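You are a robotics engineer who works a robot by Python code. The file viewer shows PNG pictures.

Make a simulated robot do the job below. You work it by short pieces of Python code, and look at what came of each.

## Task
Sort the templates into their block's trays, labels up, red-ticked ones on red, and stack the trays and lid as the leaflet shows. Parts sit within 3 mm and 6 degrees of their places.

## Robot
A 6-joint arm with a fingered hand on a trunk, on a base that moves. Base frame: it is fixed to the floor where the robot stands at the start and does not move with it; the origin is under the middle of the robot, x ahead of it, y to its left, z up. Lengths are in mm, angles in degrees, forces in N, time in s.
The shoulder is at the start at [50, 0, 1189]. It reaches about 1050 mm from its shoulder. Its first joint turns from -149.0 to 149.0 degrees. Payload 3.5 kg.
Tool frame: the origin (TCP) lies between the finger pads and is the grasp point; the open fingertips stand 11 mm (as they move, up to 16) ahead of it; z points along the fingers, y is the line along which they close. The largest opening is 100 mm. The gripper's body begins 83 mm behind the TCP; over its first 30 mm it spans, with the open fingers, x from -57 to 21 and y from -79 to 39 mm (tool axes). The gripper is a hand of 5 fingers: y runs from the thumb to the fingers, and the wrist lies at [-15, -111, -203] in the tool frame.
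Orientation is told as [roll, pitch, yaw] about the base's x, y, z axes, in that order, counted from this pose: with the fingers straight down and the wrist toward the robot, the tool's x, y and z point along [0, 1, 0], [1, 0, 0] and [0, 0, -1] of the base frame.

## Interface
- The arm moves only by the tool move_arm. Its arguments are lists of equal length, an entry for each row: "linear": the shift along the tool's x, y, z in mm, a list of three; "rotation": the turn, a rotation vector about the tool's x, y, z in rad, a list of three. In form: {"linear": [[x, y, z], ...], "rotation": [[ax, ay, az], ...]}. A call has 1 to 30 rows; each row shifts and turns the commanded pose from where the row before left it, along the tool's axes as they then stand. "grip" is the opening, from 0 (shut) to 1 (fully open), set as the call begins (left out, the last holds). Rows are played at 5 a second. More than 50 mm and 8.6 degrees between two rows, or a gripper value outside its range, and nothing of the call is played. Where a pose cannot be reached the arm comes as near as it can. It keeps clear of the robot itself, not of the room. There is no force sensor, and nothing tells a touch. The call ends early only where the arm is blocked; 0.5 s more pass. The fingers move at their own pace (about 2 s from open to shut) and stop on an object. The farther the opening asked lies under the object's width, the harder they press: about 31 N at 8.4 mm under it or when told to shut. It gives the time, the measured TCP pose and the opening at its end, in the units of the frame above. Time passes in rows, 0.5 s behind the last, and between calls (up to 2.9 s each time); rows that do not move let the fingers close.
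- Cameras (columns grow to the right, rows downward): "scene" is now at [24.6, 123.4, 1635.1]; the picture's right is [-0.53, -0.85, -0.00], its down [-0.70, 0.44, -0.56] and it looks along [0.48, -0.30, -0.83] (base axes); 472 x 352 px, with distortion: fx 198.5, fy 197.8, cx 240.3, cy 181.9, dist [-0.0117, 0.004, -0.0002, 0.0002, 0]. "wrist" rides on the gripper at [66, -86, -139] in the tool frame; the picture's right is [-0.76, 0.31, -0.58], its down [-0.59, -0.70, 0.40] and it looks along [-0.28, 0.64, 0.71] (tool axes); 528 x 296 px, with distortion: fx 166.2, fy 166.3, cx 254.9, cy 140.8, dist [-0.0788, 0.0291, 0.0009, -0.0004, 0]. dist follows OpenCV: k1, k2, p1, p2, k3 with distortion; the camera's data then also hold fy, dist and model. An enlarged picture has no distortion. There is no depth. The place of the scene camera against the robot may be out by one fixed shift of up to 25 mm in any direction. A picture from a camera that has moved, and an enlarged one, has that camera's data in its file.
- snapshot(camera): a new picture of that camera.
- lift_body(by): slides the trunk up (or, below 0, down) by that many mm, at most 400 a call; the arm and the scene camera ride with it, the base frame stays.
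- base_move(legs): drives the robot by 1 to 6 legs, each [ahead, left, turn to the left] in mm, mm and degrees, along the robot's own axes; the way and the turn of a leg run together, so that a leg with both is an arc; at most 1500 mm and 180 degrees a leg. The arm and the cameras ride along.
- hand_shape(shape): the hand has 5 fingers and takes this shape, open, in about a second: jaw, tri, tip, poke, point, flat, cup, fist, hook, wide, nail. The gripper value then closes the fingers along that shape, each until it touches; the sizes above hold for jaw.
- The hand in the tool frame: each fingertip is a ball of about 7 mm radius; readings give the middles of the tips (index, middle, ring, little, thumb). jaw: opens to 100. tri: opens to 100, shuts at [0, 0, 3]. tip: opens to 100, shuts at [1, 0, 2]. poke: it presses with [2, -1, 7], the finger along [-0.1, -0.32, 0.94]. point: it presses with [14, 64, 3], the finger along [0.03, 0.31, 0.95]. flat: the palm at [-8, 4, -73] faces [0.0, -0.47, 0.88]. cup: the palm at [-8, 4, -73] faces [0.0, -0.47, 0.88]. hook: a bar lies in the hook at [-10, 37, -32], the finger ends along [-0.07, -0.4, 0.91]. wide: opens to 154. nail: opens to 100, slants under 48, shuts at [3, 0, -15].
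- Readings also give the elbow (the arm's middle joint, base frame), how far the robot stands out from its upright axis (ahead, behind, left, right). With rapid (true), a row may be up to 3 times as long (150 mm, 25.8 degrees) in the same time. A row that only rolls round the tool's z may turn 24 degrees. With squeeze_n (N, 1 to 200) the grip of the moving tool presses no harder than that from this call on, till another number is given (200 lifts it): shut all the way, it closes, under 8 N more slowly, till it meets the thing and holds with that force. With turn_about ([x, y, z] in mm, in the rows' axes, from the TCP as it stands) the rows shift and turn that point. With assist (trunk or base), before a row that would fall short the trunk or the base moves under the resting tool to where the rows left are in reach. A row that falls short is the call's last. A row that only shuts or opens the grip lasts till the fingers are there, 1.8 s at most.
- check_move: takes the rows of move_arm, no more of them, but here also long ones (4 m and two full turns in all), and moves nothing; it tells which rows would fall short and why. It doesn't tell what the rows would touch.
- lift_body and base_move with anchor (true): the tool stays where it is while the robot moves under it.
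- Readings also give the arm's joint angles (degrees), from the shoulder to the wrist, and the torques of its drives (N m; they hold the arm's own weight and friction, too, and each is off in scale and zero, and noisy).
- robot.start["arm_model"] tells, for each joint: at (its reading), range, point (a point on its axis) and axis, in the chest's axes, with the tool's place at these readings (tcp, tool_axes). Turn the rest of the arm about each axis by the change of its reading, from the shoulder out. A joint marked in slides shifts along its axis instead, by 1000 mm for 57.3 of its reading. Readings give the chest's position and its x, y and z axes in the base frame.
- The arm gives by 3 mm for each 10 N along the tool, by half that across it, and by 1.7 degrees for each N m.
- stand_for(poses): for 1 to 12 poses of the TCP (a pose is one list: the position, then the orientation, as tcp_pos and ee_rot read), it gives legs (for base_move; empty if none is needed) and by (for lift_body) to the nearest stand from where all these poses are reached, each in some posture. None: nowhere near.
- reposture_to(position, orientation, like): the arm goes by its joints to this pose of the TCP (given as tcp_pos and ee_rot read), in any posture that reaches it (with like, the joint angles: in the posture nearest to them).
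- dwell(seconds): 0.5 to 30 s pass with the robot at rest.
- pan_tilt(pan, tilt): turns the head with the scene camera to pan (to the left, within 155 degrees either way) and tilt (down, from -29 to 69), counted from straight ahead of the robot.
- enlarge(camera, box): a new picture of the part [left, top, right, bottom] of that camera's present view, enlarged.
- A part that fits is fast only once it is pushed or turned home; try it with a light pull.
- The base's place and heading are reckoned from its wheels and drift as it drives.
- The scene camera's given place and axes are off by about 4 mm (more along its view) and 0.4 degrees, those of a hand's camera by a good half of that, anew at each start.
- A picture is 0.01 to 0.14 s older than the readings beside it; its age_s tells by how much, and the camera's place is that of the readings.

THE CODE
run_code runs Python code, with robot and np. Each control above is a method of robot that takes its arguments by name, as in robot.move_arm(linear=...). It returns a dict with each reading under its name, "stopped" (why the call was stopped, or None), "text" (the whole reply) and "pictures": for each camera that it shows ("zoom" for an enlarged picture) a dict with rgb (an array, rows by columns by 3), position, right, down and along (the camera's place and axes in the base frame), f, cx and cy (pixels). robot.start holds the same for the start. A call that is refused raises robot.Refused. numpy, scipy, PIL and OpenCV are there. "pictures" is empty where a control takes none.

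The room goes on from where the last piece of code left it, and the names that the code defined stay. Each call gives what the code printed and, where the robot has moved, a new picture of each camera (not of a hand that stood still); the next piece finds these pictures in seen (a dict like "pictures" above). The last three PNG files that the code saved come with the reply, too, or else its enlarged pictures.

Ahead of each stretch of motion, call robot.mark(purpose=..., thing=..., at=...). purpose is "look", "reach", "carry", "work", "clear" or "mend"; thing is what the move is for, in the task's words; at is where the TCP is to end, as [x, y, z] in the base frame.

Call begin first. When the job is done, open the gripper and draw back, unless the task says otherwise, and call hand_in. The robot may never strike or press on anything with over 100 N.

Request:
begin()

```text
The code runs in /workdir/runs/start0.
time_s: 0.0
tcp_pos: [127.4, -606.6, 1030.2]
ee_rot: [0.0, -0.1, 0.0]
opening: 99.8
shape: jaw
fingertips: [[5.4, 54.6, 0.0], [-11.4, 57.7, 3.4], [-27.7, 56.8, 0.0], [-42.6, 52.5, -20.6], [-0.1, -58.8, 3.1]]
joint angles: [92.9, 94.2, 0.0, 8.2, 37.1, -95.1, -89.8]
joint torques: [-0.04, 17.18, -1.23, 2.66, 0.77, -0.16, -0.23]
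elbow: [22.4, -520.8, 1226.2]
trunk travel left (down, up): [-684.0, 26.0]
robot x, y, heading: [-2.4, 2.0, 0.3]
stands out: [310.0, 310.0, 310.0, 669.0]
chest position: [-1.6, -0.4, 1188.5]
chest axes: [[1.0, 0.0, 0.0019], [0.0, 1.0, 0.0007], [-0.0019, -0.0007, 1.0]]
head pan, tilt: [-32.0, 56.0]
at 0 s; pictures: scene, wrist
```

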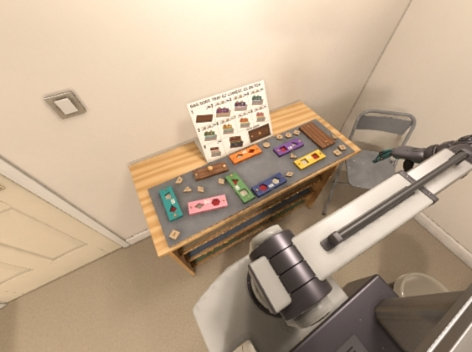

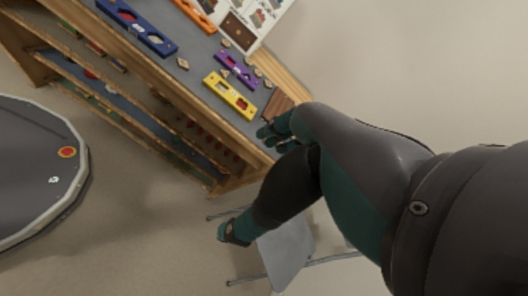

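```python
import numpy as np, cv2
from PIL import Image
print(robot.start.keys())
for k,v in robot.start.items():
    if k not in('pictures',): print(k, v)
print({k:{a:(b if a!='rgb' else b.shape) for a,b in v.items()} for k,v in robot.start['pictures'].items()})
r=robot.enlarge(camera='scene',box=[180,75,280,165])
print(r['text'])
z=r['pictures']['zoom']; print({a:(b if a!='rgb' else b.shape) for a,b in z.items()})
```

```text
dict_keys(['stopped', 'text', 'time_s', 'tcp_pos', 'ee_rot', 'opening', 'shape', 'fingertips', 'joint angles', 'joint torques', 'elbow', 'trunk travel left (down, up)', 'robot x, y, heading', 'stands out', 'chest position', 'chest axes', 'head pan, tilt', 'pictures', 'arm_model'])
stopped None
text time_s: 0.0
tcp_pos: [127.4, -606.6, 1030.2]
ee_rot: [0.0, -0.1, 0.0]
opening: 99.8
shape: jaw
fingertips: [[5.4, 54.6, 0.0], [-11.4, 57.7, 3.4], [-27.7, 56.8, 0.0], [-42.6, 52.5, -20.6], [-0.1, -58.8, 3.1]]
joint angles: [92.9, 94.2, 0.0, 8.2, 37.1, -95.1, -89.8]
joint torques: [-0.04, 17.18, -1.23, 2.66, 0.77, -0.16, -0.23]
elbow: [22.4, -520.8, 1226.2]
trunk travel left (down, up): [-684.0, 26.0]
robot x, y, heading: [-2.4, 2.0, 0.3]
stands out: [310.0, 310.0, 310.0, 669.0]
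chest position: [-1.6, -0.4, 1188.5]
chest axes: [[1.0, 0.0, 0.0019], [0.0, 1.0, 0.0007], [-0.0019, -0.0007, 1.0]]
head pan, tilt: [-32.0, 56.0]
time_s 0.0
tcp_pos [127.4, -606.6, 1030.2]
ee_rot [0.0, -0.1, 0.0]
opening 99.8
shape jaw
fingertips [[5.4, 54.6, 0.0], [-11.4, 57.7, 3.4], [-27.7, 56.8, 0.0], [-42.6, 52.5, -20.6], [-0.1, -58.8, 3.1]]
joint angles [92.9, 94.2, 0.0, 8.2, 37.1, -95.1, -89.8]
joint torques [-0.04, 17.18, -1.23, 2.66, 0.77, -0.16, -0.23]
elbow [22.4, -520.8, 1226.2]
trunk travel left (down, up) [-684.0, 26.0]
robot x, y, heading [-2.4, 2.0, 0.3]
stands out [310.0, 310.0, 310.0, 669.0]
chest position [-1.6, -0.4, 1188.5]
chest axes [[1.0, 0.0, 0.0019], [0.0, 1.0, 0.0007], [-0.0019, -0.0007, 1.0]]
head pan, tilt [-32.0, 56.0]
arm_model {'at': [92.86, 94.18, 0.0, 8.19, 37.07, -95.06, -89.77], 'range': [[-147.0, 147.0], [38.0, 138.0], [0.0, 0.0], [0.0, 19.0], [-164.0, 164.0], [-115.0, 115.0], [-172.0, 172.0]], 'point': [[52.0, 0.8, -129.8], [52.2, 0.9, 0.2], [34.3, -357.7, 26.7], [26.2, -520.1, 38.8], [26.2, -520.1, 38.8], [21.3, -619.7, 46.1], [60.3, -619.7, -5.9]], 'axis': [[-0.0019, -0.0007, -1.0], [-0.9988, 0.0499, 0.0018], [0.0, 0.0, 0.0], [-0.0497, -0.996, 0.0737], [-0.0497, -0.996, 0.0737], [-0.8002, -0.0045, -0.5997], [0.5997, -0.0006, -0.8003]], 'slides': [False, False, False, True, False, False, False], 'tcp': [131.9, -604.8, -157.1], 'tool_axes': [[0.0, 1.0, -0.0007], [1.0, 0.0, -0.0027], [-0.0027, -0.0007, -1.0]]}
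{'scene': {'position': array([  24.6,  123.4, 1635.1]), 'right': array([-0.5305, -0.8477, -0.0016]), 'down': array([-0.7018,  0.4402, -0.5601]), 'along': array([ 0.4755, -0.296 , -0.8284]), 'f': 198.5, 'cx': 240.3, 'cy': 181.9, 'fy': 197.8, 'dist': array([-0.0117,  0.004 , -0.0002,  0.0002,  0.    ]), 'model': 'radial', 'age_s': 0.04, 'rgb': (352, 472, 3)}, 'wrist': {'position': array([  42.2, -541.8, 1169.7]), 'right': array([ 0.3043, -0.7586,  0.5761]), 'down': array([-0.7042, -0.5864, -0.4002]), 'along': array([ 0.6414, -0.284 , -0.7127]), 'f': 166.2, 'cx': 254.9, 'cy': 140.8, 'fy': 166.3, 'dist': array([-0.0788,  0.0291,  0.0009, -0.0004,  0.    ]), 'model': 'radial', 'age_s': 0.052, 'rgb': (296, 528, 3)}}
3.87 times; it has an f, cx and cy of its own
{'position': array([  24.6,  123.4, 1635.1]), 'right': array([-0.5305, -0.8477, -0.0016]), 'down': array([-0.7018,  0.4402, -0.5601]), 'along': array([ 0.4755, -0.296 , -0.8284]), 'f': 767.6, 'cx': 276.0, 'cy': 416.2, 'age_s': 0.04, 'rgb': (351, 472, 3)}
at 0 s; pictures: 002_zoom.png
```

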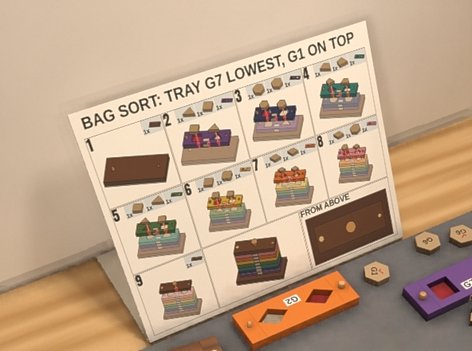

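```python
def zoom(cam,box):
    r=robot.enlarge(camera=cam,box=box); return r['pictures']['zoom']
def save(img,name,s=1):
    im=Image.fromarray(img)
    if s!=1: im=im.resize((int(im.width*s),int(im.height*s)),Image.LANCZOS)
    im.save(name)
def mosaic(cam,x0,y0,nx,ny,w=78,h=58):
    rows=[];Z=[]
    for j in range(ny):
        row=[]
        for i in range(nx):
            z=zoom(cam,[x0+i*w,y0+j*h,x0+(i+1)*w,y0+(j+1)*h]); Z.append(z); row.append(z['rgb'])
        rows.append(np.hstack(row))
    return np.vstack(rows),Z
m,Z=mosaic('scene',130,70,3,3)
print(m.shape,[(z['f'],z['cx'],z['cy'],z['rgb'].shape) for z in Z])
save(m,'m.png')
```

```text
(1053, 1416, 3) [(1185.5, 663.6, 673.9, (351, 472, 3)), (1190.6, 195.6, 675.4, (351, 472, 3)), (1185.5, -272.1, 673.9, (351, 472, 3)), (1192.3, 665.6, 326.0, (351, 472, 3)), (1195.7, 195.5, 325.9, (351, 472, 3)), (1192.3, -274.5, 326.0, (351, 472, 3)), (1190.6, 665.0, -24.7, (351, 472, 3)), (1194.0, 195.8, -24.8, (351, 472, 3)), (1190.6, -273.7, -24.7, (351, 472, 3))]
at 0 s; pictures: m.png
```

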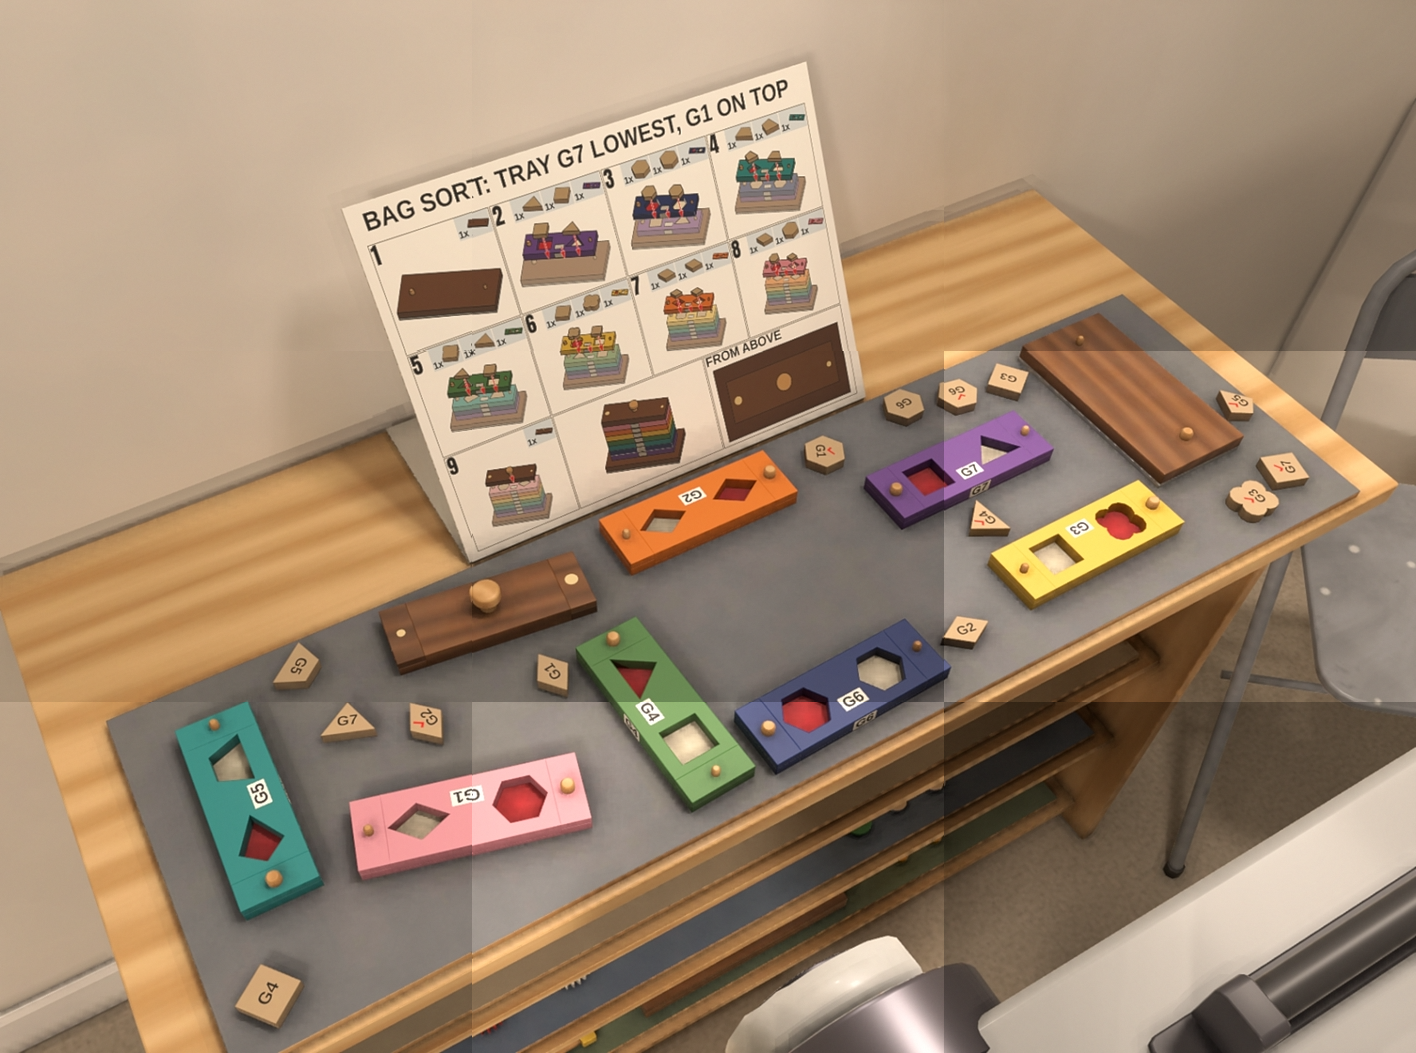

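```python
m2,Z2=mosaic('scene',186,84,3,3,w=30,h=27)
print(m2.shape)
save(m2,'leaf.png')
```

```text
(1053, 1416, 3)
at 0 s; pictures: leaf.png
```

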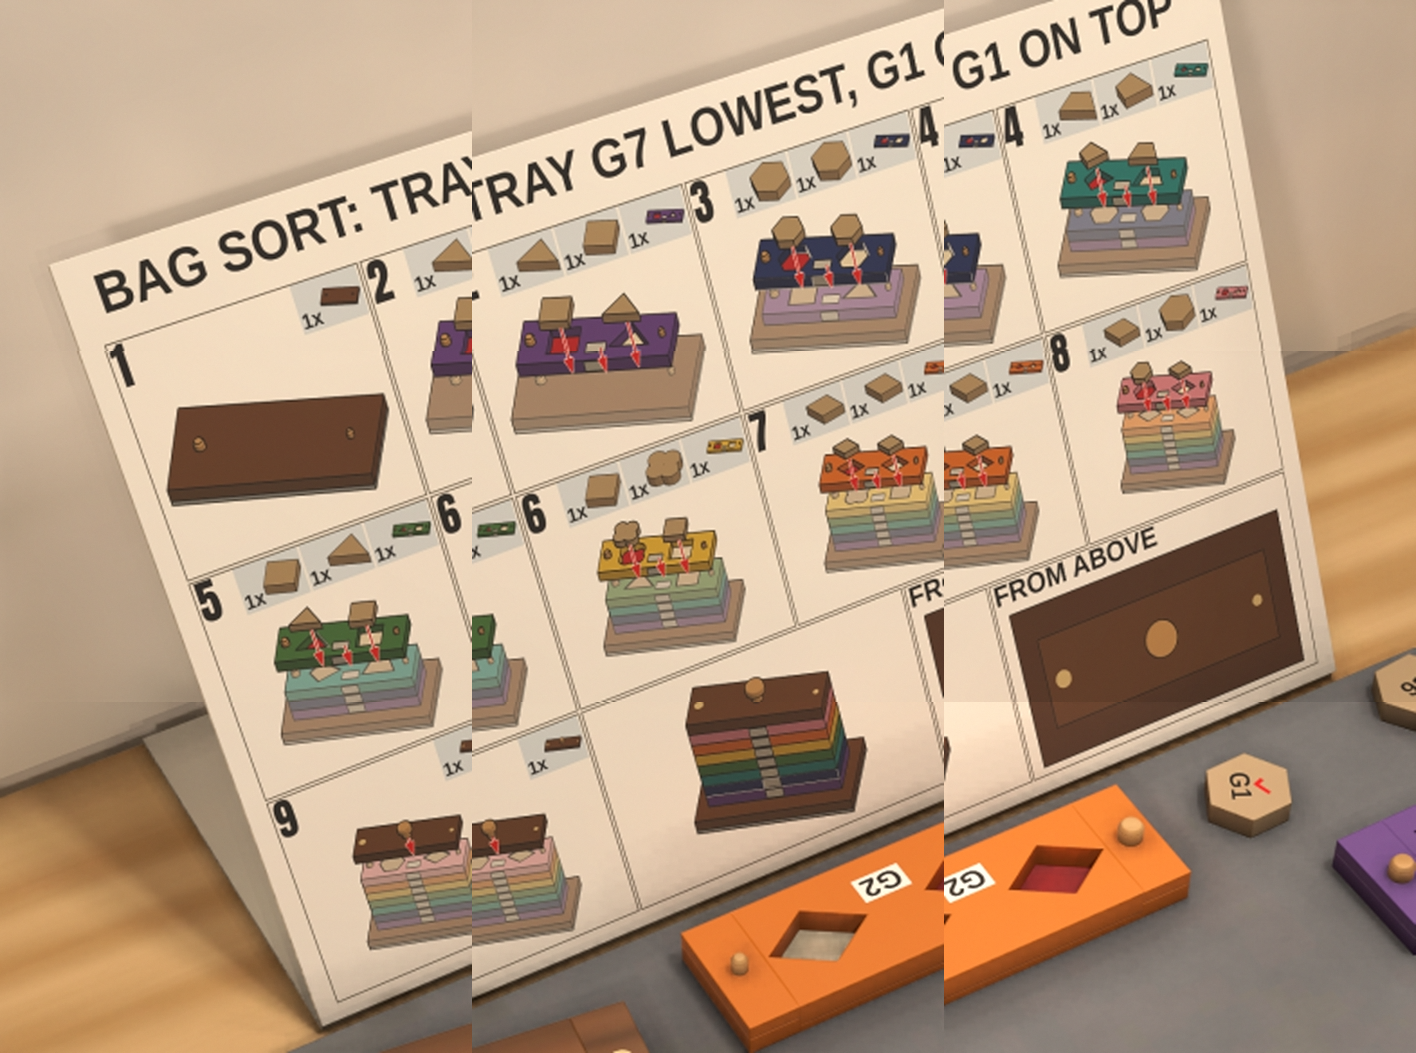

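```python
mw,Zw=mosaic('wrist',140,0,2,3,w=88,h=49)
print(mw.shape,[(z['f'],z['cx'],z['cy'],z['rgb'].shape) for z in Zw])
save(mw,'mw.png')
```

```text
(888, 1056, 3) [(895.6, 665.2, 803.3, (296, 528, 3)), (907.5, 164.9, 810.1, (296, 528, 3)), (922.3, 673.6, 535.1, (296, 528, 3)), (950.7, 162.2, 542.6, (296, 528, 3)), (951.4, 682.3, 257.1, (296, 528, 3)), (983.8, 160.5, 258.3, (296, 528, 3))]
at 0 s; pictures: mw.png
```

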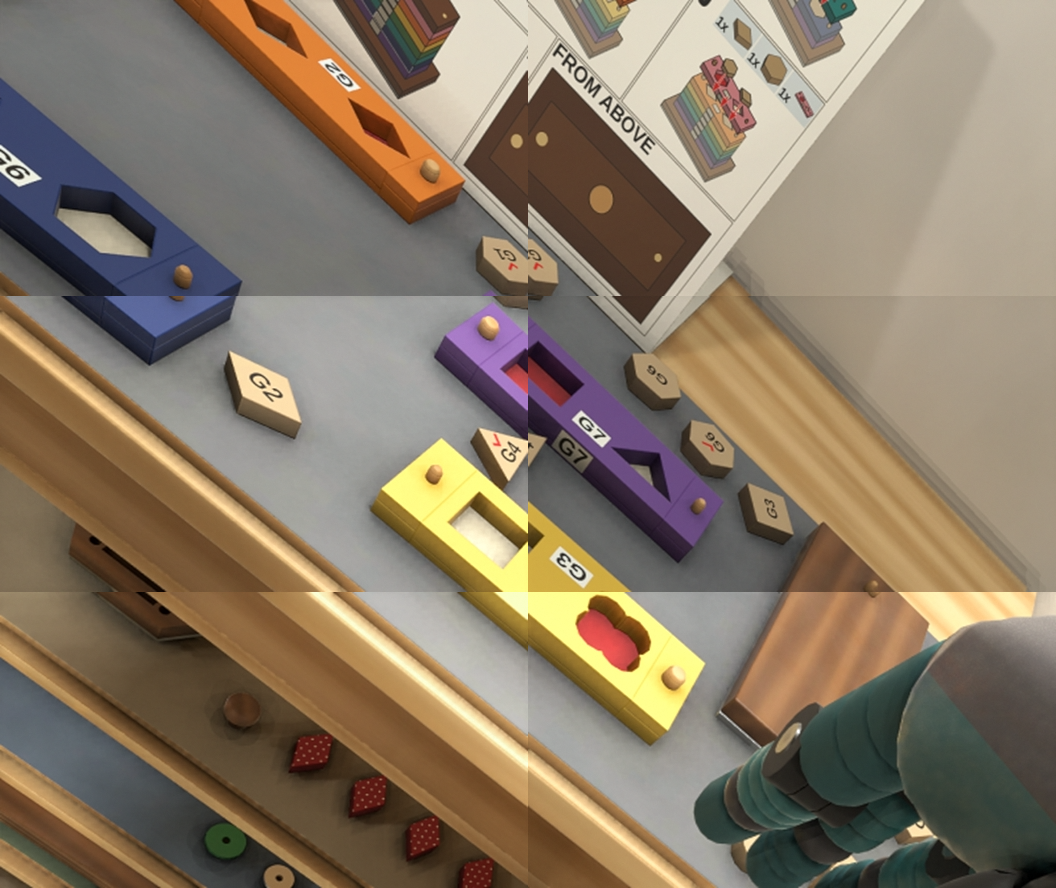

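```python
def ray(z,u,v):
    if 'dist' in z and z.get('dist') is not None:
        K=np.array([[z['f'],0,z['cx']],[0,z.get('fy',z['f']),z['cy']],[0,0,1]])
        x,y=cv2.undistortPoints(np.array([[[u,v]]],float),K,np.array(z['dist'],float))[0,0]
    else:
        x,y=(u-z['cx'])/z['f'],(v-z['cy'])/z['f']
    d=z['along']+x*z['right']+y*z['down']
    return np.array(z['position'],float),d/np.linalg.norm(d)
def mray(Z,nx,u,v):
    h,w=Z[0]['rgb'].shape[:2]
    i,j=int(u//w),int(v//h)
    return ray(Z[j*nx+i],u-i*w,v-j*h)
def tri(rays):
    A=np.zeros((3,3));b=np.zeros(3)
    for o,d in rays:
        M=np.eye(3)-np.outer(d,d);A+=M;b+=M@o
    p=np.linalg.solve(A,b)
    return p,[np.linalg.norm(np.cross(p-o,d)) for o,d in rays]
def onz(r,z):
    o,d=r; return o+d*(z-o[2])/d[2]
for a,b in [((1152,500),(673,676)),((1024,567),(433,472)),((896,487),(488,325)),((1025,429),(698,505)),((769,470),(430,169)),((917,645),(183,274)),((965,629),(263,386)),((903,404),(655,375)),((1007,378),(768,508))]:
    p,e=tri([mray(Z,3,*a),mray(Zw,2,*b)]); print(p.round(1),np.round(e,1))
```

```text
[ 411.7 -622.1  849.9] [3.4 3.4]
[ 415.5 -476.   849. ] [4.3 4.3]
[ 543.8 -440.7  849.7] [3.8 3.8]
[ 538.9 -587.1  849.6] [3.7 3.7]
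[ 622.8 -358.2  847.8] [4. 4.]
[ 400.5 -349.   848.3] [5.1 5.1]
[ 396.7 -397.5  838.8] [4.6 4.6]
[ 632.2 -521.3  839. ] [4.3 4.3]
[ 607.3 -628.2  839.6] [3.7 3.7]
at 0 s; pictures: none, as the robot has not moved
```

```python
def proj(z,P):
    P=np.asarray(P,float); d=P-np.array(z['position'])
    x=d@z['right'];y=d@z['down'];w=d@z['along']
    x=x/w;y=y/w
    if 'dist' in z:
        k1,k2,p1,p2,k3=z['dist'];r2=x*x+y*y;s=1+k1*r2+k2*r2*r2+k3*r2**3
        x,y=x*s+2*p1*x*y+p2*(r2+2*x*x),y*s+p1*(r2+2*y*y)+2*p2*x*y
    return np.stack([z['cx']+z['f']*x,z['cy']+z.get('fy',z['f'])*y],-1),w
def ortho(Zs,xr,yr,zz,s=1.0):
    # picture: up = +x, left = +y
    xs=np.arange(xr[1],xr[0],-1/s);ys=np.arange(yr[1],yr[0],-1/s)
    X,Y=np.meshgrid(xs,ys,indexing='ij');P=np.stack([X,Y,np.full_like(X,zz)],-1)
    out=np.zeros(X.shape+(3,),np.uint8);best=np.full(X.shape,-1e9)
    for z in Zs:
        uv,w=proj(z,P);h,wd=z['rgb'].shape[:2]
        m=np.minimum(np.minimum(uv[...,0],wd-1-uv[...,0]),np.minimum(uv[...,1],h-1-uv[...,1]))
        m[w<=0]=-1e9
        ok=(m>-2)&(m>best)
        im=cv2.remap(z['rgb'],uv[...,0].astype(np.float32),uv[...,1].astype(np.float32),cv2.INTER_CUBIC,borderMode=cv2.BORDER_REPLICATE)
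        out[ok]=im[ok];best[ok]=m[ok]
    return out
def grid(im,xr,yr,s,step=50):
    im=im.copy()
    for x in range(int(np.ceil(xr[0]/step)*step),int(xr[1])+1,step):
        r=int(round((xr[1]-x)*s));cv2.line(im,(0,r),(8,r),(255,255,0),1);cv2.putText(im,str(x),(10,r+4),0,0.4,(0,255,255),1)
    for y in range(int(np.ceil(yr[0]/step)*step),int(yr[1])+1,step):
        c=int(round((yr[1]-y)*s));cv2.line(im,(c,0),(c,8),(255,255,0),1);cv2.putText(im,str(y),(c-14,20),0,0.4,(0,255,255),1)
    return im
xr=(280,880);yr=(-900,350)
o=ortho(Z,xr,yr,840,1.3);save(grid(o,xr,yr,1.3),'o.png')
```

```text
at 0 s; pictures: o.png
```

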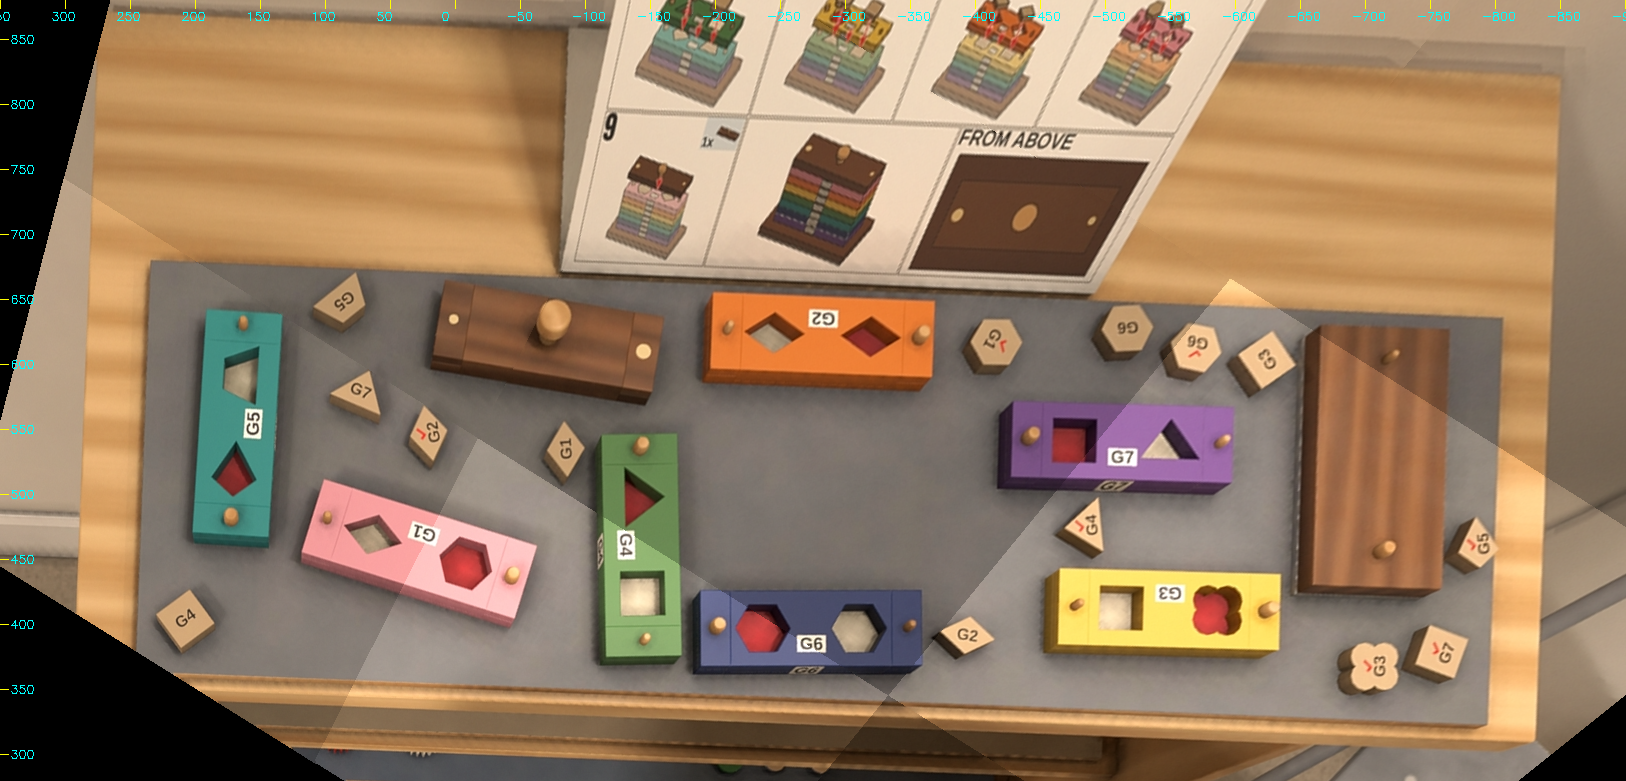

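```python
from scipy.spatial.transform import Rotation as Rot
from scipy.optimize import least_squares
AM=robot.start['arm_model']
R0=np.array([[0,1,0],[1,0,0],[0,0,-1.]]).T
def Rrpy(rpy): return Rot.from_euler('xyz',rpy,degrees=True).as_matrix()@R0
def rpyR(R): return Rot.from_matrix(R@R0.T).as_euler('xyz',degrees=True)
q0=np.array(AM['at']);PT=np.array(AM['point']);AX=np.array(AM['axis']);RNG=np.array(AM['range'])
Tt=np.eye(4);Tt[:3,:3]=np.array(AM['tool_axes']).T;Tt[:3,3]=AM['tcp']
def fk(q,allp=False):
    T=np.eye(4);pts=[]
    for i in range(7):
        pts.append(T[:3,:3]@PT[i]+T[:3,3])
        if i==2: continue
        a=AX[i]/np.linalg.norm(AX[i]);d=np.radians(q[i]-q0[i]);M=np.eye(4)
        if AM['slides'][i]: M[:3,3]=a*d*1000
        else:
            R=Rot.from_rotvec(a*d).as_matrix();M[:3,:3]=R;M[:3,3]=PT[i]-R@PT[i]
        T=T@M
    T=T@Tt
    return (T,pts) if allp else T
Wt=Tt[:3,:3].T@(PT[5]-Tt[:3,3]);A6=Tt[:3,:3].T@AX[6]
print('wrist in tool',Wt,'axis6 in tool',A6)
def ik(p,R,qs):
    idx=[0,1,3,4,5,6]
    def f(x):
        q=np.zeros(7);q[idx]=x;T=fk(q)
        return np.r_[T[:3,3]-p,300*Rot.from_matrix(T[:3,:3]@R.T).as_rotvec()]
    s=least_squares(f,np.array(qs,float)[idx],method='lm');q=np.zeros(7);q[idx]=s.x
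    return q,np.abs(s.fun).max()
for yaw in range(-200,201,20):
    R=Rrpy([0,0,yaw]);w=np.array([650,0,-150.]);p=w-R@Wt
    if yaw==-200:
        q=q0.copy()
        for yy in np.linspace(90,-200,30):
            Rr=Rrpy([0,0,yy]);q,e=ik(w-Rr@Wt,Rr,q if yy<90 else [0,77,0,8,37,-95,-90])
    q,e=ik(p,R,q);print(yaw,q.round(0),round(e,3))
```

```text
wrist in tool [ -15.04224 -111.14864 -202.89095] axis6 in tool [-3.9790000e-05  6.0186081e-01  7.9868123e-01]
-200 [   0.   76.    0.    8.   13. -111.  201.] 0.0
-180 [   0.   76.    0.    8.   -0. -113.  180.] 0.0
-160 [   0.   76.    0.    8.  -13. -111.  159.] 0.0
-140 [   0.   76.    0.    8.  -24. -105.  140.] 0.0
-120 [  0.  76.   0.   8. -32. -96. 122.] 0.0
-100 [  0.  76.   0.   8. -37. -85. 106.] 0.0
-80 [  0.  76.   0.   8. -38. -73.  91.] 0.0
-60 [  0.  76.   0.   8. -37. -61.  74.] 0.0
-40 [  0.  76.   0.   8. -30. -50.  54.] 0.0
-20 [  0.  76.   0.   8. -18. -42.  30.] 0.0
0 [  0.  76.   0.   8.   0. -39.  -0.] 0.0
20 [  0.  76.   0.   8.  18. -42. -30.] 0.0
40 [  0.  76.   0.   8.  30. -50. -54.] 0.0
60 [  0.  76.   0.   8.  37. -61. -74.] 0.0
80 [  0.  76.   0.   8.  38. -73. -91.] 0.0
100 [   0.   76.    0.    8.   37.  -85. -106.] 0.0
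120 [   0.   76.    0.    8.   32.  -96. -123.] 0.0
140 [   0.   76.    0.    8.   24. -105. -140.] 0.0
160 [   0.   76.    0.    8.   13. -111. -159.] 0.0
180 [   0.   76.    0.    8.   -0. -113. -180.] 0.0
200 [   0.   76.    0.    8.  -13. -111. -201.] 0.0
at 0 s; pictures: none, as the robot has not moved
```

```python
Z0=list(Z);Zw0=list(Zw)
# extra overlapping tiles from this stand
for j in range(2):
    for i in range(3):
        Z0.append(zoom('scene',[130+39+i*78-20,70+29+j*58+15,130+39+(i+1)*78-20,70+29+(j+1)*58+15]))
Z0.append(zoom('scene',[140,200,218,258]))
xr=(350,690);yr=(-200,240)
save(grid(ortho(Z0,xr,yr,840,3.2),xr,yr,3.2),'o1.png')
xr=(320,670);yr=(-820,-340)
save(grid(ortho(Z0,xr,yr,840,3.0),xr,yr,3.0),'o2.png')
```

```text
at 0 s; pictures: o1.png, o2.png
```

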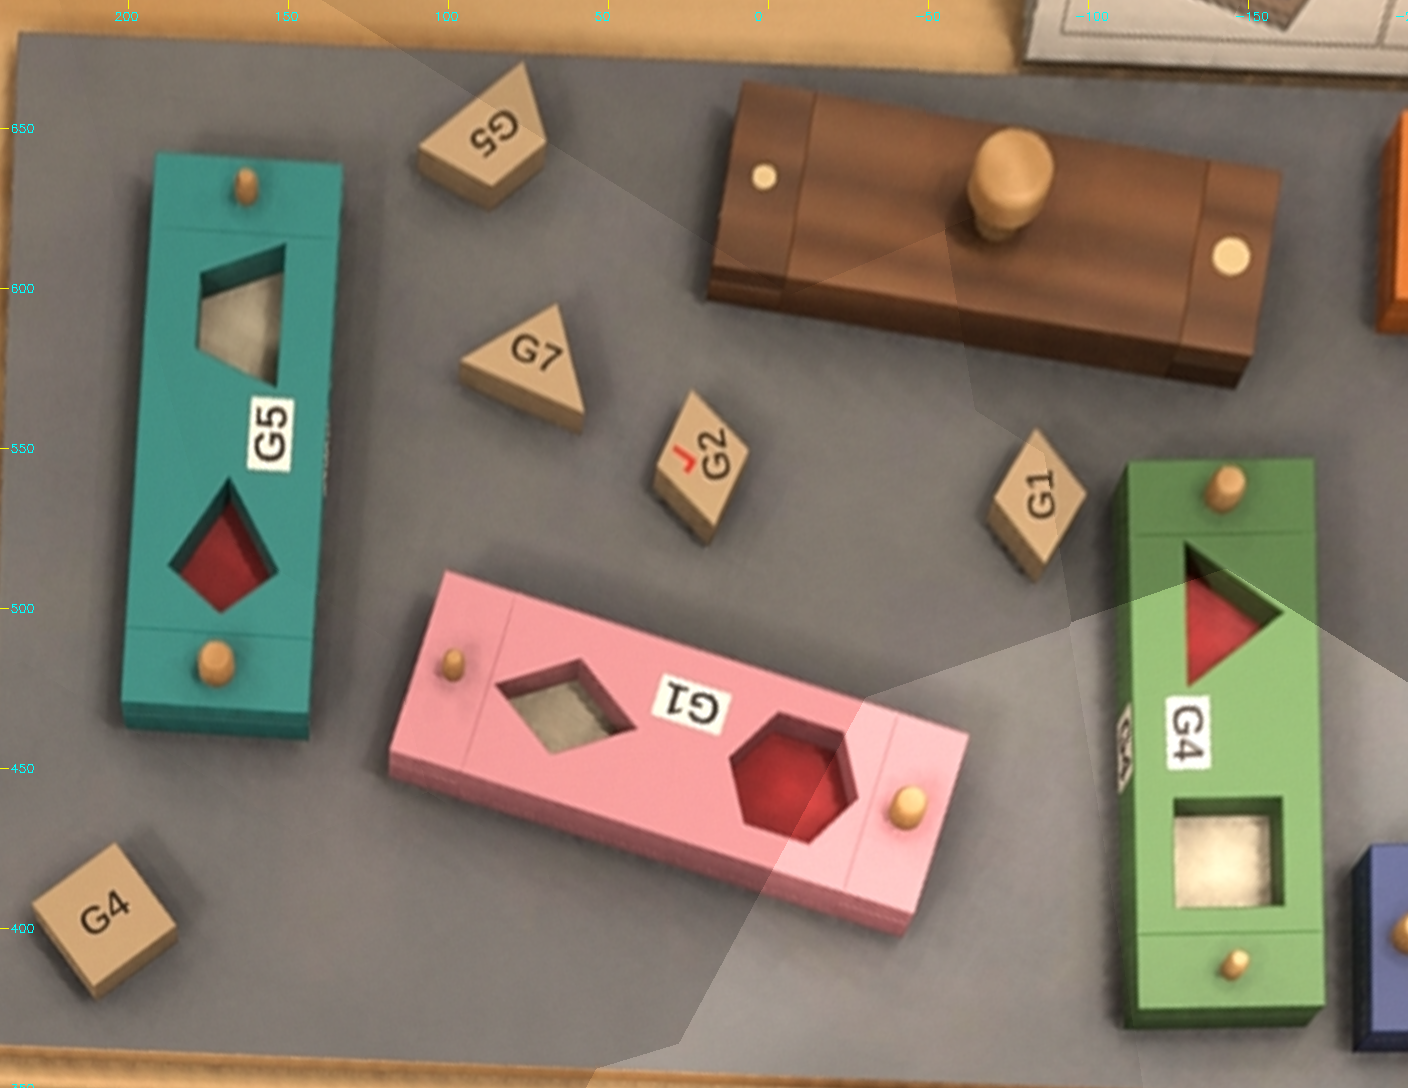

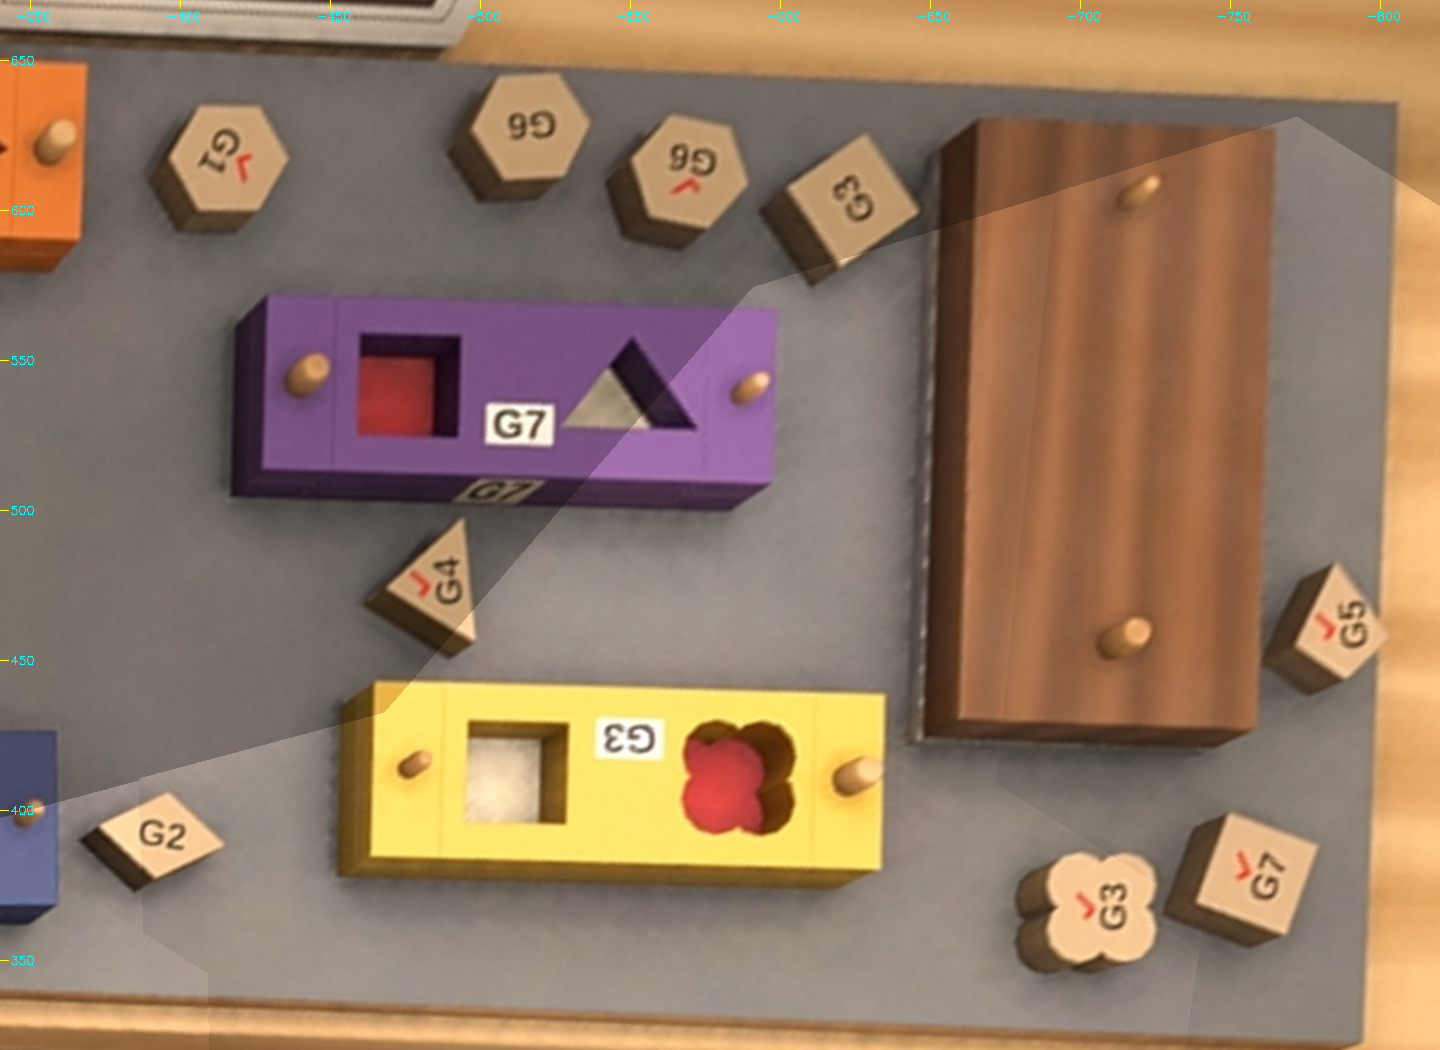

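```python
def p1(c,r): return np.array([690-r/3.2,240-c/3.2])
def p2(c,r): return np.array([670-r/3,-340-c/3])
def ang(v): return np.degrees(np.arctan2(v[1],v[0]))
def wrap(a): return (a+180)%360-180
def R2(a): a=np.radians(a);return np.array([[np.cos(a),-np.sin(a)],[np.sin(a),np.cos(a)]])
def regpoly(n,r,a0): return np.array([R2(a0+360*i/n)@[r,0] for i in range(n)])
SH={'sq':regpoly(4,16*2**.5,45),'hex':regpoly(6,20.7,0),'rh':np.array([[22,0],[0,15],[-22,0],[0,-15.]]),
 'tri':np.array([[21,-14],[0,14],[-21,-14.]]),'trap':np.array([[21,-12.5],[11.3,12.5],[-11.3,12.5],[-21,-12.5]]),
 'kite':np.array([[19.2,0],[-4,15.8],[-19.2,0],[-4,-15.8]]),'clo':regpoly(4,18*2**.5,45)}
def mid(*p): return np.mean(p,0)
T0={}
a,b,c,d=p1(115,843),p1(177,926),p1(94,986),p1(32,905);T0['G4w']=('sq',mid(a,b,c,d),ang(a-d))
a,b,c,d=p1(523,62),p1(547,143),p1(491,189),p1(419,146);T0['G5w']=('trap',mid(a,b,c,d),ang(d-a))
a,b,c=p1(556,303),p1(585,412),p1(460,361);T0['G7w']=('tri',mid(a,mid(b,c)),ang(b-c))
a,b,c,d=p1(692,390),p1(749,452),p1(712,529),p1(655,466);T0['G2r']=('rh',mid(a,b,c,d),ang(a-c))
a,b,c,d=p1(1036,428),p1(1087,494),p1(1042,565),p1(993,499);T0['G1w']=('rh',mid(a,b,c,d),ang(a-c))
T0['G1r']=('hex',p2(227,160),ang(p2(290,158)-p2(227,160)))
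T0['G6w']=('hex',p2(530,127),ang(p2(592,124)-p2(530,127)))
T0['G6r']=('hex',p2(686,169),ang(p2(749,180)-p2(686,169)))
a,b,c,d=p2(867,133),p2(920,210),p2(841,266),p2(787,189);T0['G3w']=('sq',mid(a,b,c,d),ang(a-b))
a,b,c=p2(384,588),p2(464,518),p2(476,641);T0['G4r']=('tri',mid(a,mid(b,c)),ang(b-c))
a,b,c,d=p2(224,844),p2(152,878),p2(99,828),p2(171,793);T0['G2w']=('rh',mid(a,b,c,d),ang(a-c))
T0['G3r']=('clo',p2(1103,907),0)
a,b,c,d=p2(1230,812),p2(1319,846),p2(1285,935),p2(1195,901);T0['G7r']=('sq',mid(a,b,c,d),ang(a-d))
a,c=p2(1336,563),p2(1338,678);T0['G5r']=('kite',mid(a,c),ang(a-c))
def po(c,r): return np.array([880-r/1.3,350-c/1.3])
TR0={}
for k,(L,S) in {'G5':(po(231,519),po(243,325)),'G1':(po(511,577),po(327,519)),'G4':(po(641,447),po(644,640)),'G6':(po(716,627),po(908,627)),'G2':(po(919,338),po(727,329)),'G7':(po(1029,438),po(1220,443)),'G3':(po(1266,611),po(1075,606)),'lid':(po(643,351),po(454,319)),'base':(po(1382,551),po(1388,358))}.items():
    TR0[k]=(mid(L,S),ang(S-L));print(k,mid(L,S).round(),round(ang(S-L)),np.linalg.norm(L-S).round(1))
for k,v in T0.items(): print(k,v[0],v[1].round(),round(v[2]))
def body(k):
    c,a=TR0[k];h=(100,50) if k=='base' else (85,29)
    return c+np.array([[1,1],[-1,1],[-1,-1],[1,-1]])*h@R2(a).T
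def tpoly(k): s,c,a=T0[k];return c+SH[s]@R2(a).T
def dist(poly,p): return -cv2.pointPolygonTest(poly.astype(np.float32),(float(p[0]),float(p[1])),True)
# grips: (direction thumb->fingers in part frame, half width, n fingers)
GR={'sq':[(a,16,1) for a in(0,90,180,270)],'hex':[(30+60*i,18,1) for i in range(6)],'rh':[(a,12.4,1) for a in(55.7,124.3,235.7,304.3)],
 'tri':[(90,11,2)],'trap':[(90,12.5,1),(270,12.5,1)],'kite':[(0,15,2),(180,15,2),(45,14,1),(135,14,1),(225,14,1),(315,14,1)],'clo':[(a,16,1) for a in(0,90,180,270)]}
SYM={'sq':4,'hex':6,'rh':2,'tri':1,'trap':1,'kite':1,'clo':4}
order=['G7','G6','G5','G4','G3','G2','G1']
for i,g in enumerate(order):
  for w in 'rw':
    k=g+w;s,c,a=T0[k]
    obs=[body(t) for t in order[i:]+['lid','base']]+[tpoly(t) for t in T0 if t!=k and t[:2] in order[i:]]
    out=[]
    for ga,hw,nf in GR[s]:
        y=R2(a+ga)@[1,0];x=R2(a+ga)@[0,1]
        pts=[c-y*(hw+7+4)]+([c+y*(hw+11)] if nf==1 else [c+y*(hw+11)+x*8.5,c+y*(hw+11)-x*8.5])
        out.append((round(wrap(a+ga)),round(min(dist(o,p) for o in obs for p in pts)-7)))
    print(k,s,out)
```

```text
G5 [555. 168.] -4 149.5
G1 [458.  28.] 73 148.4
G4 [ 462. -144.] -179 148.5
G6 [ 398. -275.] -90 147.7
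G2 [ 623. -283.] 87 147.9
G7 [ 541. -515.] -91 147.0
G3 [ 412. -550.] 89 147.0
lid [622. -72.] 80 147.5
base [ 530. -715.] -2 148.5
G4w sq [404. 207.] -53
G5w trap [648.  85.] 129
G7w tri [582.  71.] -112
G2r rh [546.  21.] 8
G1w rh [535. -85.] 3
G1r hex [ 617. -416.] -88
G6w hex [ 628. -517.] -87
G6r hex [ 614. -569.] -100
G3w sq [ 604. -625.] 35
G4r tri [ 475. -482.] 6
G2w rh [ 391. -394.] -97
G3r clo [ 368. -708.] 0
G7r sq [ 379. -759.] -21
G5r kite [ 463. -786.] 1
G7r sq [(-21, 17), (69, 2), (159, 17), (-111, 2)]
G7w tri [(-22, 22)]
G6r hex [(-70, 8), (-10, 32), (50, 3), (110, 8), (170, 32), (-130, 3)]
G6w hex [(-57, 15), (3, 28), (63, -1), (123, 15), (-177, 28), (-117, -1)]
G5r kite [(1, 6), (-179, 8), (46, -3), (136, -1), (-134, -3), (-44, -1)]
G5w trap [(-141, 36), (39, 36)]
G4r tri [(96, 15)]
G4w sq [(-53, 70), (37, 97), (127, 70), (-143, 97)]
G3r clo [(0, 29), (90, 41), (-180, 29), (-90, 41)]
G3w sq [(35, 20), (125, 14), (-145, 20), (-55, 14)]
G2r rh [(64, 47), (132, 30), (-116, 47), (-48, 30)]
G2w rh [(-42, 180), (27, 172), (138, 180), (-153, 172)]
G1r hex [(-58, 221), (2, 243), (62, 219), (122, 221), (-178, 243), (-118, 219)]
G1w rh [(58, 39), (127, 31), (-122, 39), (-53, 31)]
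at 0 s; pictures: none, as the robot has not moved
```

```python
def marg(p,yaw,sh):
    R=Rrpy([0,0,yaw]);w=np.array(p)+R@Wt-sh;d=np.linalg.norm(w);u=w/d
    j5=np.degrees(np.arccos(u@(R@A6)));rel=wrap(yaw-ang(w))
    return min(d-480,811-d,(115-j5)*8,(170-abs(rel))*3),rel
def options(k,mode):
    g=k[:2];s,c,a=T0[k];tc,ta=TR0['base' if mode=='A' else g]
    pc=tc+R2(ta)@[(-37 if k[2]=='r' else 37),0];zz=845+(14*(order.index(g)+1) if mode=='A' else 0)
    good={'G7r':[-21,159],'G7w':[-22],'G6r':[-10,170],'G6w':[3,-177,-57,123],'G5r':[1,-179],'G5w':[-141,39],'G4r':[96]}.get(k)
    for ga,hw,nf in GR[s]:
        y0=wrap(a+ga)
        if good and min(abs(wrap(y0-x)) for x in good)>3: continue
        for j in range(SYM[s]):
            yield (np.r_[c,835],y0,np.r_[pc,zz],wrap(ta+ga+360*j/SYM[s]))
def topts(k):
    c,a=TR0[k];tc,ta=TR0['base'];zz=850+14*(order.index(k) if k!='lid' else 8)
    for ga in ((90,270) if k!='lid' else range(0,360,30)): yield (np.r_[c,835 if k!='lid' else 860],wrap(a+ga),np.r_[tc,zz],wrap(ta+ga))
def best(opts,sh):
    o=[]
    for a,ya,b,yb in opts:
        m1,r1=marg(a,ya,sh);m2,r2=marg(b,yb,sh);o.append((min(m1,m2),round(ya),round(yb),round(r1),round(r2)))
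    return max(o,key=lambda t:min(t[0],25)-0.02*(abs(t[3])+abs(t[3]-t[4])))
res=[]
for sx in range(-160,41,20):
  for sy in range(-460,-219,30):
    for sz in (1189,1210):
      sh=np.array([sx,sy,sz])
      mt=min(best(topts(k),sh)[0] for k in order+['lid'])
      mA=min(best(options(k,'A'),sh)[0] for k in T0);mB=min(best(options(k,'B'),sh)[0] for k in T0)
      res.append((sx,sy,sz,round(mt),round(mA),round(mB)))
print(sorted(res,key=lambda r:-min(r[3],r[4]))[:8]);print(sorted(res,key=lambda r:-min(r[3],r[5]))[:8])
```

```text
[(-20, -400, 1189, 8, 17, -107), (-20, -400, 1210, 8, 17, -111), (-40, -400, 1189, 7, 14, -121), (-40, -400, 1210, 7, 14, -124), (0, -370, 1210, 7, 27, -76), (-60, -400, 1189, 5, 12, -134), (-60, -400, 1210, 5, 19, -138), (-20, -370, 1189, 5, 22, -86)]
[(20, -310, 1189, -12, 28, -15), (40, -310, 1210, -12, 19, -15), (20, -220, 1189, -16, -25, -2), (20, -220, 1210, -16, -28, -2), (40, -220, 1210, -16, -15, -12), (-20, -220, 1189, -17, -52, 8), (-20, -220, 1210, -17, -55, 12), (0, -220, 1189, -17, -38, -3)]
at 0 s; pictures: none, as the robot has not moved
```

```python
for sh in ([-20,-385,1210],[-50,-390,1210],[-80,-400,1210]):
    sh=np.array(sh);print(sh)
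    for g in order+['lid']:
        print(' ',g,[(round(min(marg(a,ya,sh)[0],999)),round(marg(b,yb,sh)[0]),round(ya),round(yb),round(marg(a,ya,sh)[1]),round(marg(b,yb,sh)[1])) for a,ya,b,yb in topts(g)] if g!='lid' else np.round(best(topts(g),sh)))
        if g!='lid': print('     ',[np.round(best(options(g+w,'A'),sh)).astype(int).tolist() for w in 'rw'])
```

```text
[ -20 -385 1210]
  G7 [(22, 79, -1, 88, 16, 126), (-5, 122, 179, -92, -172, -70)]
      [[20, 159, 178, -163, -155], [51, -22, 88, -67, 125]]
  G6 [(-116, 82, 0, 88, -17, 126), (10, 119, -180, -92, 167, -70)]
      [[37, -10, -32, 9, 3], [99, 3, -32, 19, -1]]
  G5 [(60, 85, 86, 88, 49, 126), (-80, 116, -94, -92, -143, -70)]
      [[60, 1, -2, 49, 39], [83, 39, -92, 6, -71]]
  G4 [(128, 87, -89, 88, -126, 126), (63, 113, 91, -92, 76, -70)]
      [[86, 96, 88, 117, 128], [145, 37, -92, -19, -71]]
  G3 [(13, 88, 179, 88, -166, 126), (-75, 110, -1, -92, 27, -70)]
      [[78, 90, 88, 137, 128], [115, -55, -92, -40, -71]]
  G2 [(3, 80, 177, 88, 169, 126), (86, 108, -3, -92, -13, -70)]
      [[153, 64, 54, 34, 97], [58, 138, 54, 146, 93]]
  G1 [(82, 73, 163, 88, 129, 126), (113, 106, -17, -92, -67, -70)]
      [[71, -58, -92, -64, -68], [93, 58, 54, 37, 93]]
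  lid [ 62.  20. -62.  -5. -35.]
[ -50 -390 1210]
  G7 [(48, 59, -1, 88, 14, 125), (-7, 148, 179, -92, -172, -71)]
      [[19, -21, -2, 25, 36], [30, -22, 88, -65, 123]]
  G6 [(-89, 61, 0, 88, -17, 125), (9, 144, -180, -92, 167, -71)]
      [[59, -10, -32, 8, 0], [122, 3, -32, 17, -3]]
  G5 [(33, 64, 86, 88, 50, 125), (-103, 141, -94, -92, -142, -71)]
      [[80, 1, -2, 47, 36], [56, 39, -92, 7, -72]]
  G4 [(135, 66, -89, 88, -125, 125), (92, 138, 91, -92, 77, -71)]
      [[92, 96, 88, 116, 126], [138, 37, -2, -17, 32]]
  G3 [(9, 68, 179, 88, -167, 125), (-53, 136, -1, -92, 25, -71)]
      [[84, 90, 88, 135, 126], [142, -55, -92, -41, -72]]
  G2 [(-1, 70, 177, 88, 169, 125), (115, 134, -3, -92, -12, -71)]
      [[150, 64, 54, 35, 95], [74, 138, 54, 145, 91]]
  G1 [(55, 72, 163, 88, 130, 125), (135, 132, -17, -92, -65, -71)]
      [[45, 2, -32, 6, 0], [102, 58, 54, 38, 91]]
  lid [ 87.  20. -62.  -4. -37.]
[ -80 -400 1210]
  G7 [(73, 40, -1, 88, 13, 123), (-11, 159, 179, -92, -174, -73)]
      [[32, -21, -2, 22, 33], [11, -22, 88, -64, 121]]
  G6 [(-60, 43, 0, 88, -17, 123), (10, 162, -180, -92, 167, -73)]
      [[78, -10, -32, 6, -2], [143, 3, -32, 16, -5]]
  G5 [(4, 46, 86, 88, 51, 123), (-130, 165, -94, -92, -141, -73)]
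      [[98, 1, -2, 44, 33], [26, 39, -92, 7, -74]]
  G4 [(138, 48, -89, 88, -124, 123), (122, 163, 91, -92, 76, -73)]
      [[80, 96, 88, 114, 124], [124, 37, -2, -16, 30]]
  G3 [(4, 50, 179, 88, -169, 123), (-32, 161, -1, -92, 22, -73)]
      [[25, -90, -92, -66, -72], [137, -55, -92, -42, -74]]
  G2 [(-32, 52, 177, 88, 168, 123), (145, 159, -3, -92, -13, -73)]
      [[120, 64, 54, 36, 92], [78, 138, 54, 144, 89]]
  G1 [(25, 53, 163, 88, 130, 123), (162, 157, -17, -92, -64, -73)]
      [[66, 2, -32, 5, -2], [83, 58, 54, 38, 89]]
  lid [111.  20. -62.  -4. -39.]
at 0 s; pictures: none, as the robot has not moved
```

```python
S0=robot.start['pictures']['scene'];W0=robot.start['pictures']['wrist']
xr=(-900,900);yr=(-1500,600)
a=grid(ortho([S0],xr,yr,0,0.35),xr,yr,0.35,200);b=grid(ortho([W0],xr,yr,0,0.35),xr,yr,0.35,200)
for im in(a,b): cv2.circle(im,(int((600+390)*.35),int((900+100)*.35)),int(310*.35),(255,0,0),1)
save(np.hstack([a,b]),'floor.png')
zz=zoom('scene',[330,220,472,326]);save(zz['rgb'],'bin.png',2)
def pose_of(r): return np.array(r['tcp_pos'],float),Rrpy(r['ee_rot'])
def rows_to(p,R,way):
    lin=[];rot=[]
    for q,Q in way:
        lin.append((R.T@(q-p)).tolist());rot.append(Rot.from_matrix(R.T@Q).as_rotvec().tolist());p,R=q,Q
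    return lin,rot
p,R=pose_of(robot.start);off=np.array([100,390,-25.])
for name,way in {'G6':[([398,-275,900],90),([398,-275,875],180),([398,-275,835],180)],'G3':[([412,-550,900],-90),([412,-550,875],179),([412,-550,835],179)]}.items():
    w=[(np.array([480,-450,1000.]),Rrpy([0,0,-30])),(np.array([680,0,950.]),Rrpy([0,0,0]))]+[(np.array(a)+off,Rrpy([0,0,y])) for a,y in way]
    l,r=rows_to(p,R,w);print(name,robot.check_move(linear=l,rotation=r)['text'])
```

```text
G6 would fall short: row 2, 3 (row 2: joint 3 at its end (1 is at the shoulder); short by 359.0 mm and 22.0 degrees; another posture of the arm reaches the last pose; with assist the robot looks for a place from which the rows are in reach)
fingertips at the last pose, as now bent (base frame): [[444.0, 110.0, 811.0], [442.0, 127.0, 807.0], [442.0, 144.0, 811.0], [446.0, 159.0, 832.0], [557.0, 116.0, 807.0]]
G3 would fall short: row 2, 3, 4 (row 2: joint 3 at its end (1 is at the shoulder); short by 359.0 mm and 22.0 degrees; another posture of the arm reaches the last pose; with assist the robot looks for a place from which the rows are in reach)
fingertips at the last pose, as now bent (base frame): [[458.0, -164.0, 811.0], [457.0, -147.0, 807.0], [457.0, -130.0, 811.0], [461.0, -115.0, 832.0], [571.0, -160.0, 807.0]]
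at 0 s; pictures: scene, wrist, floor.png, bin.png
```

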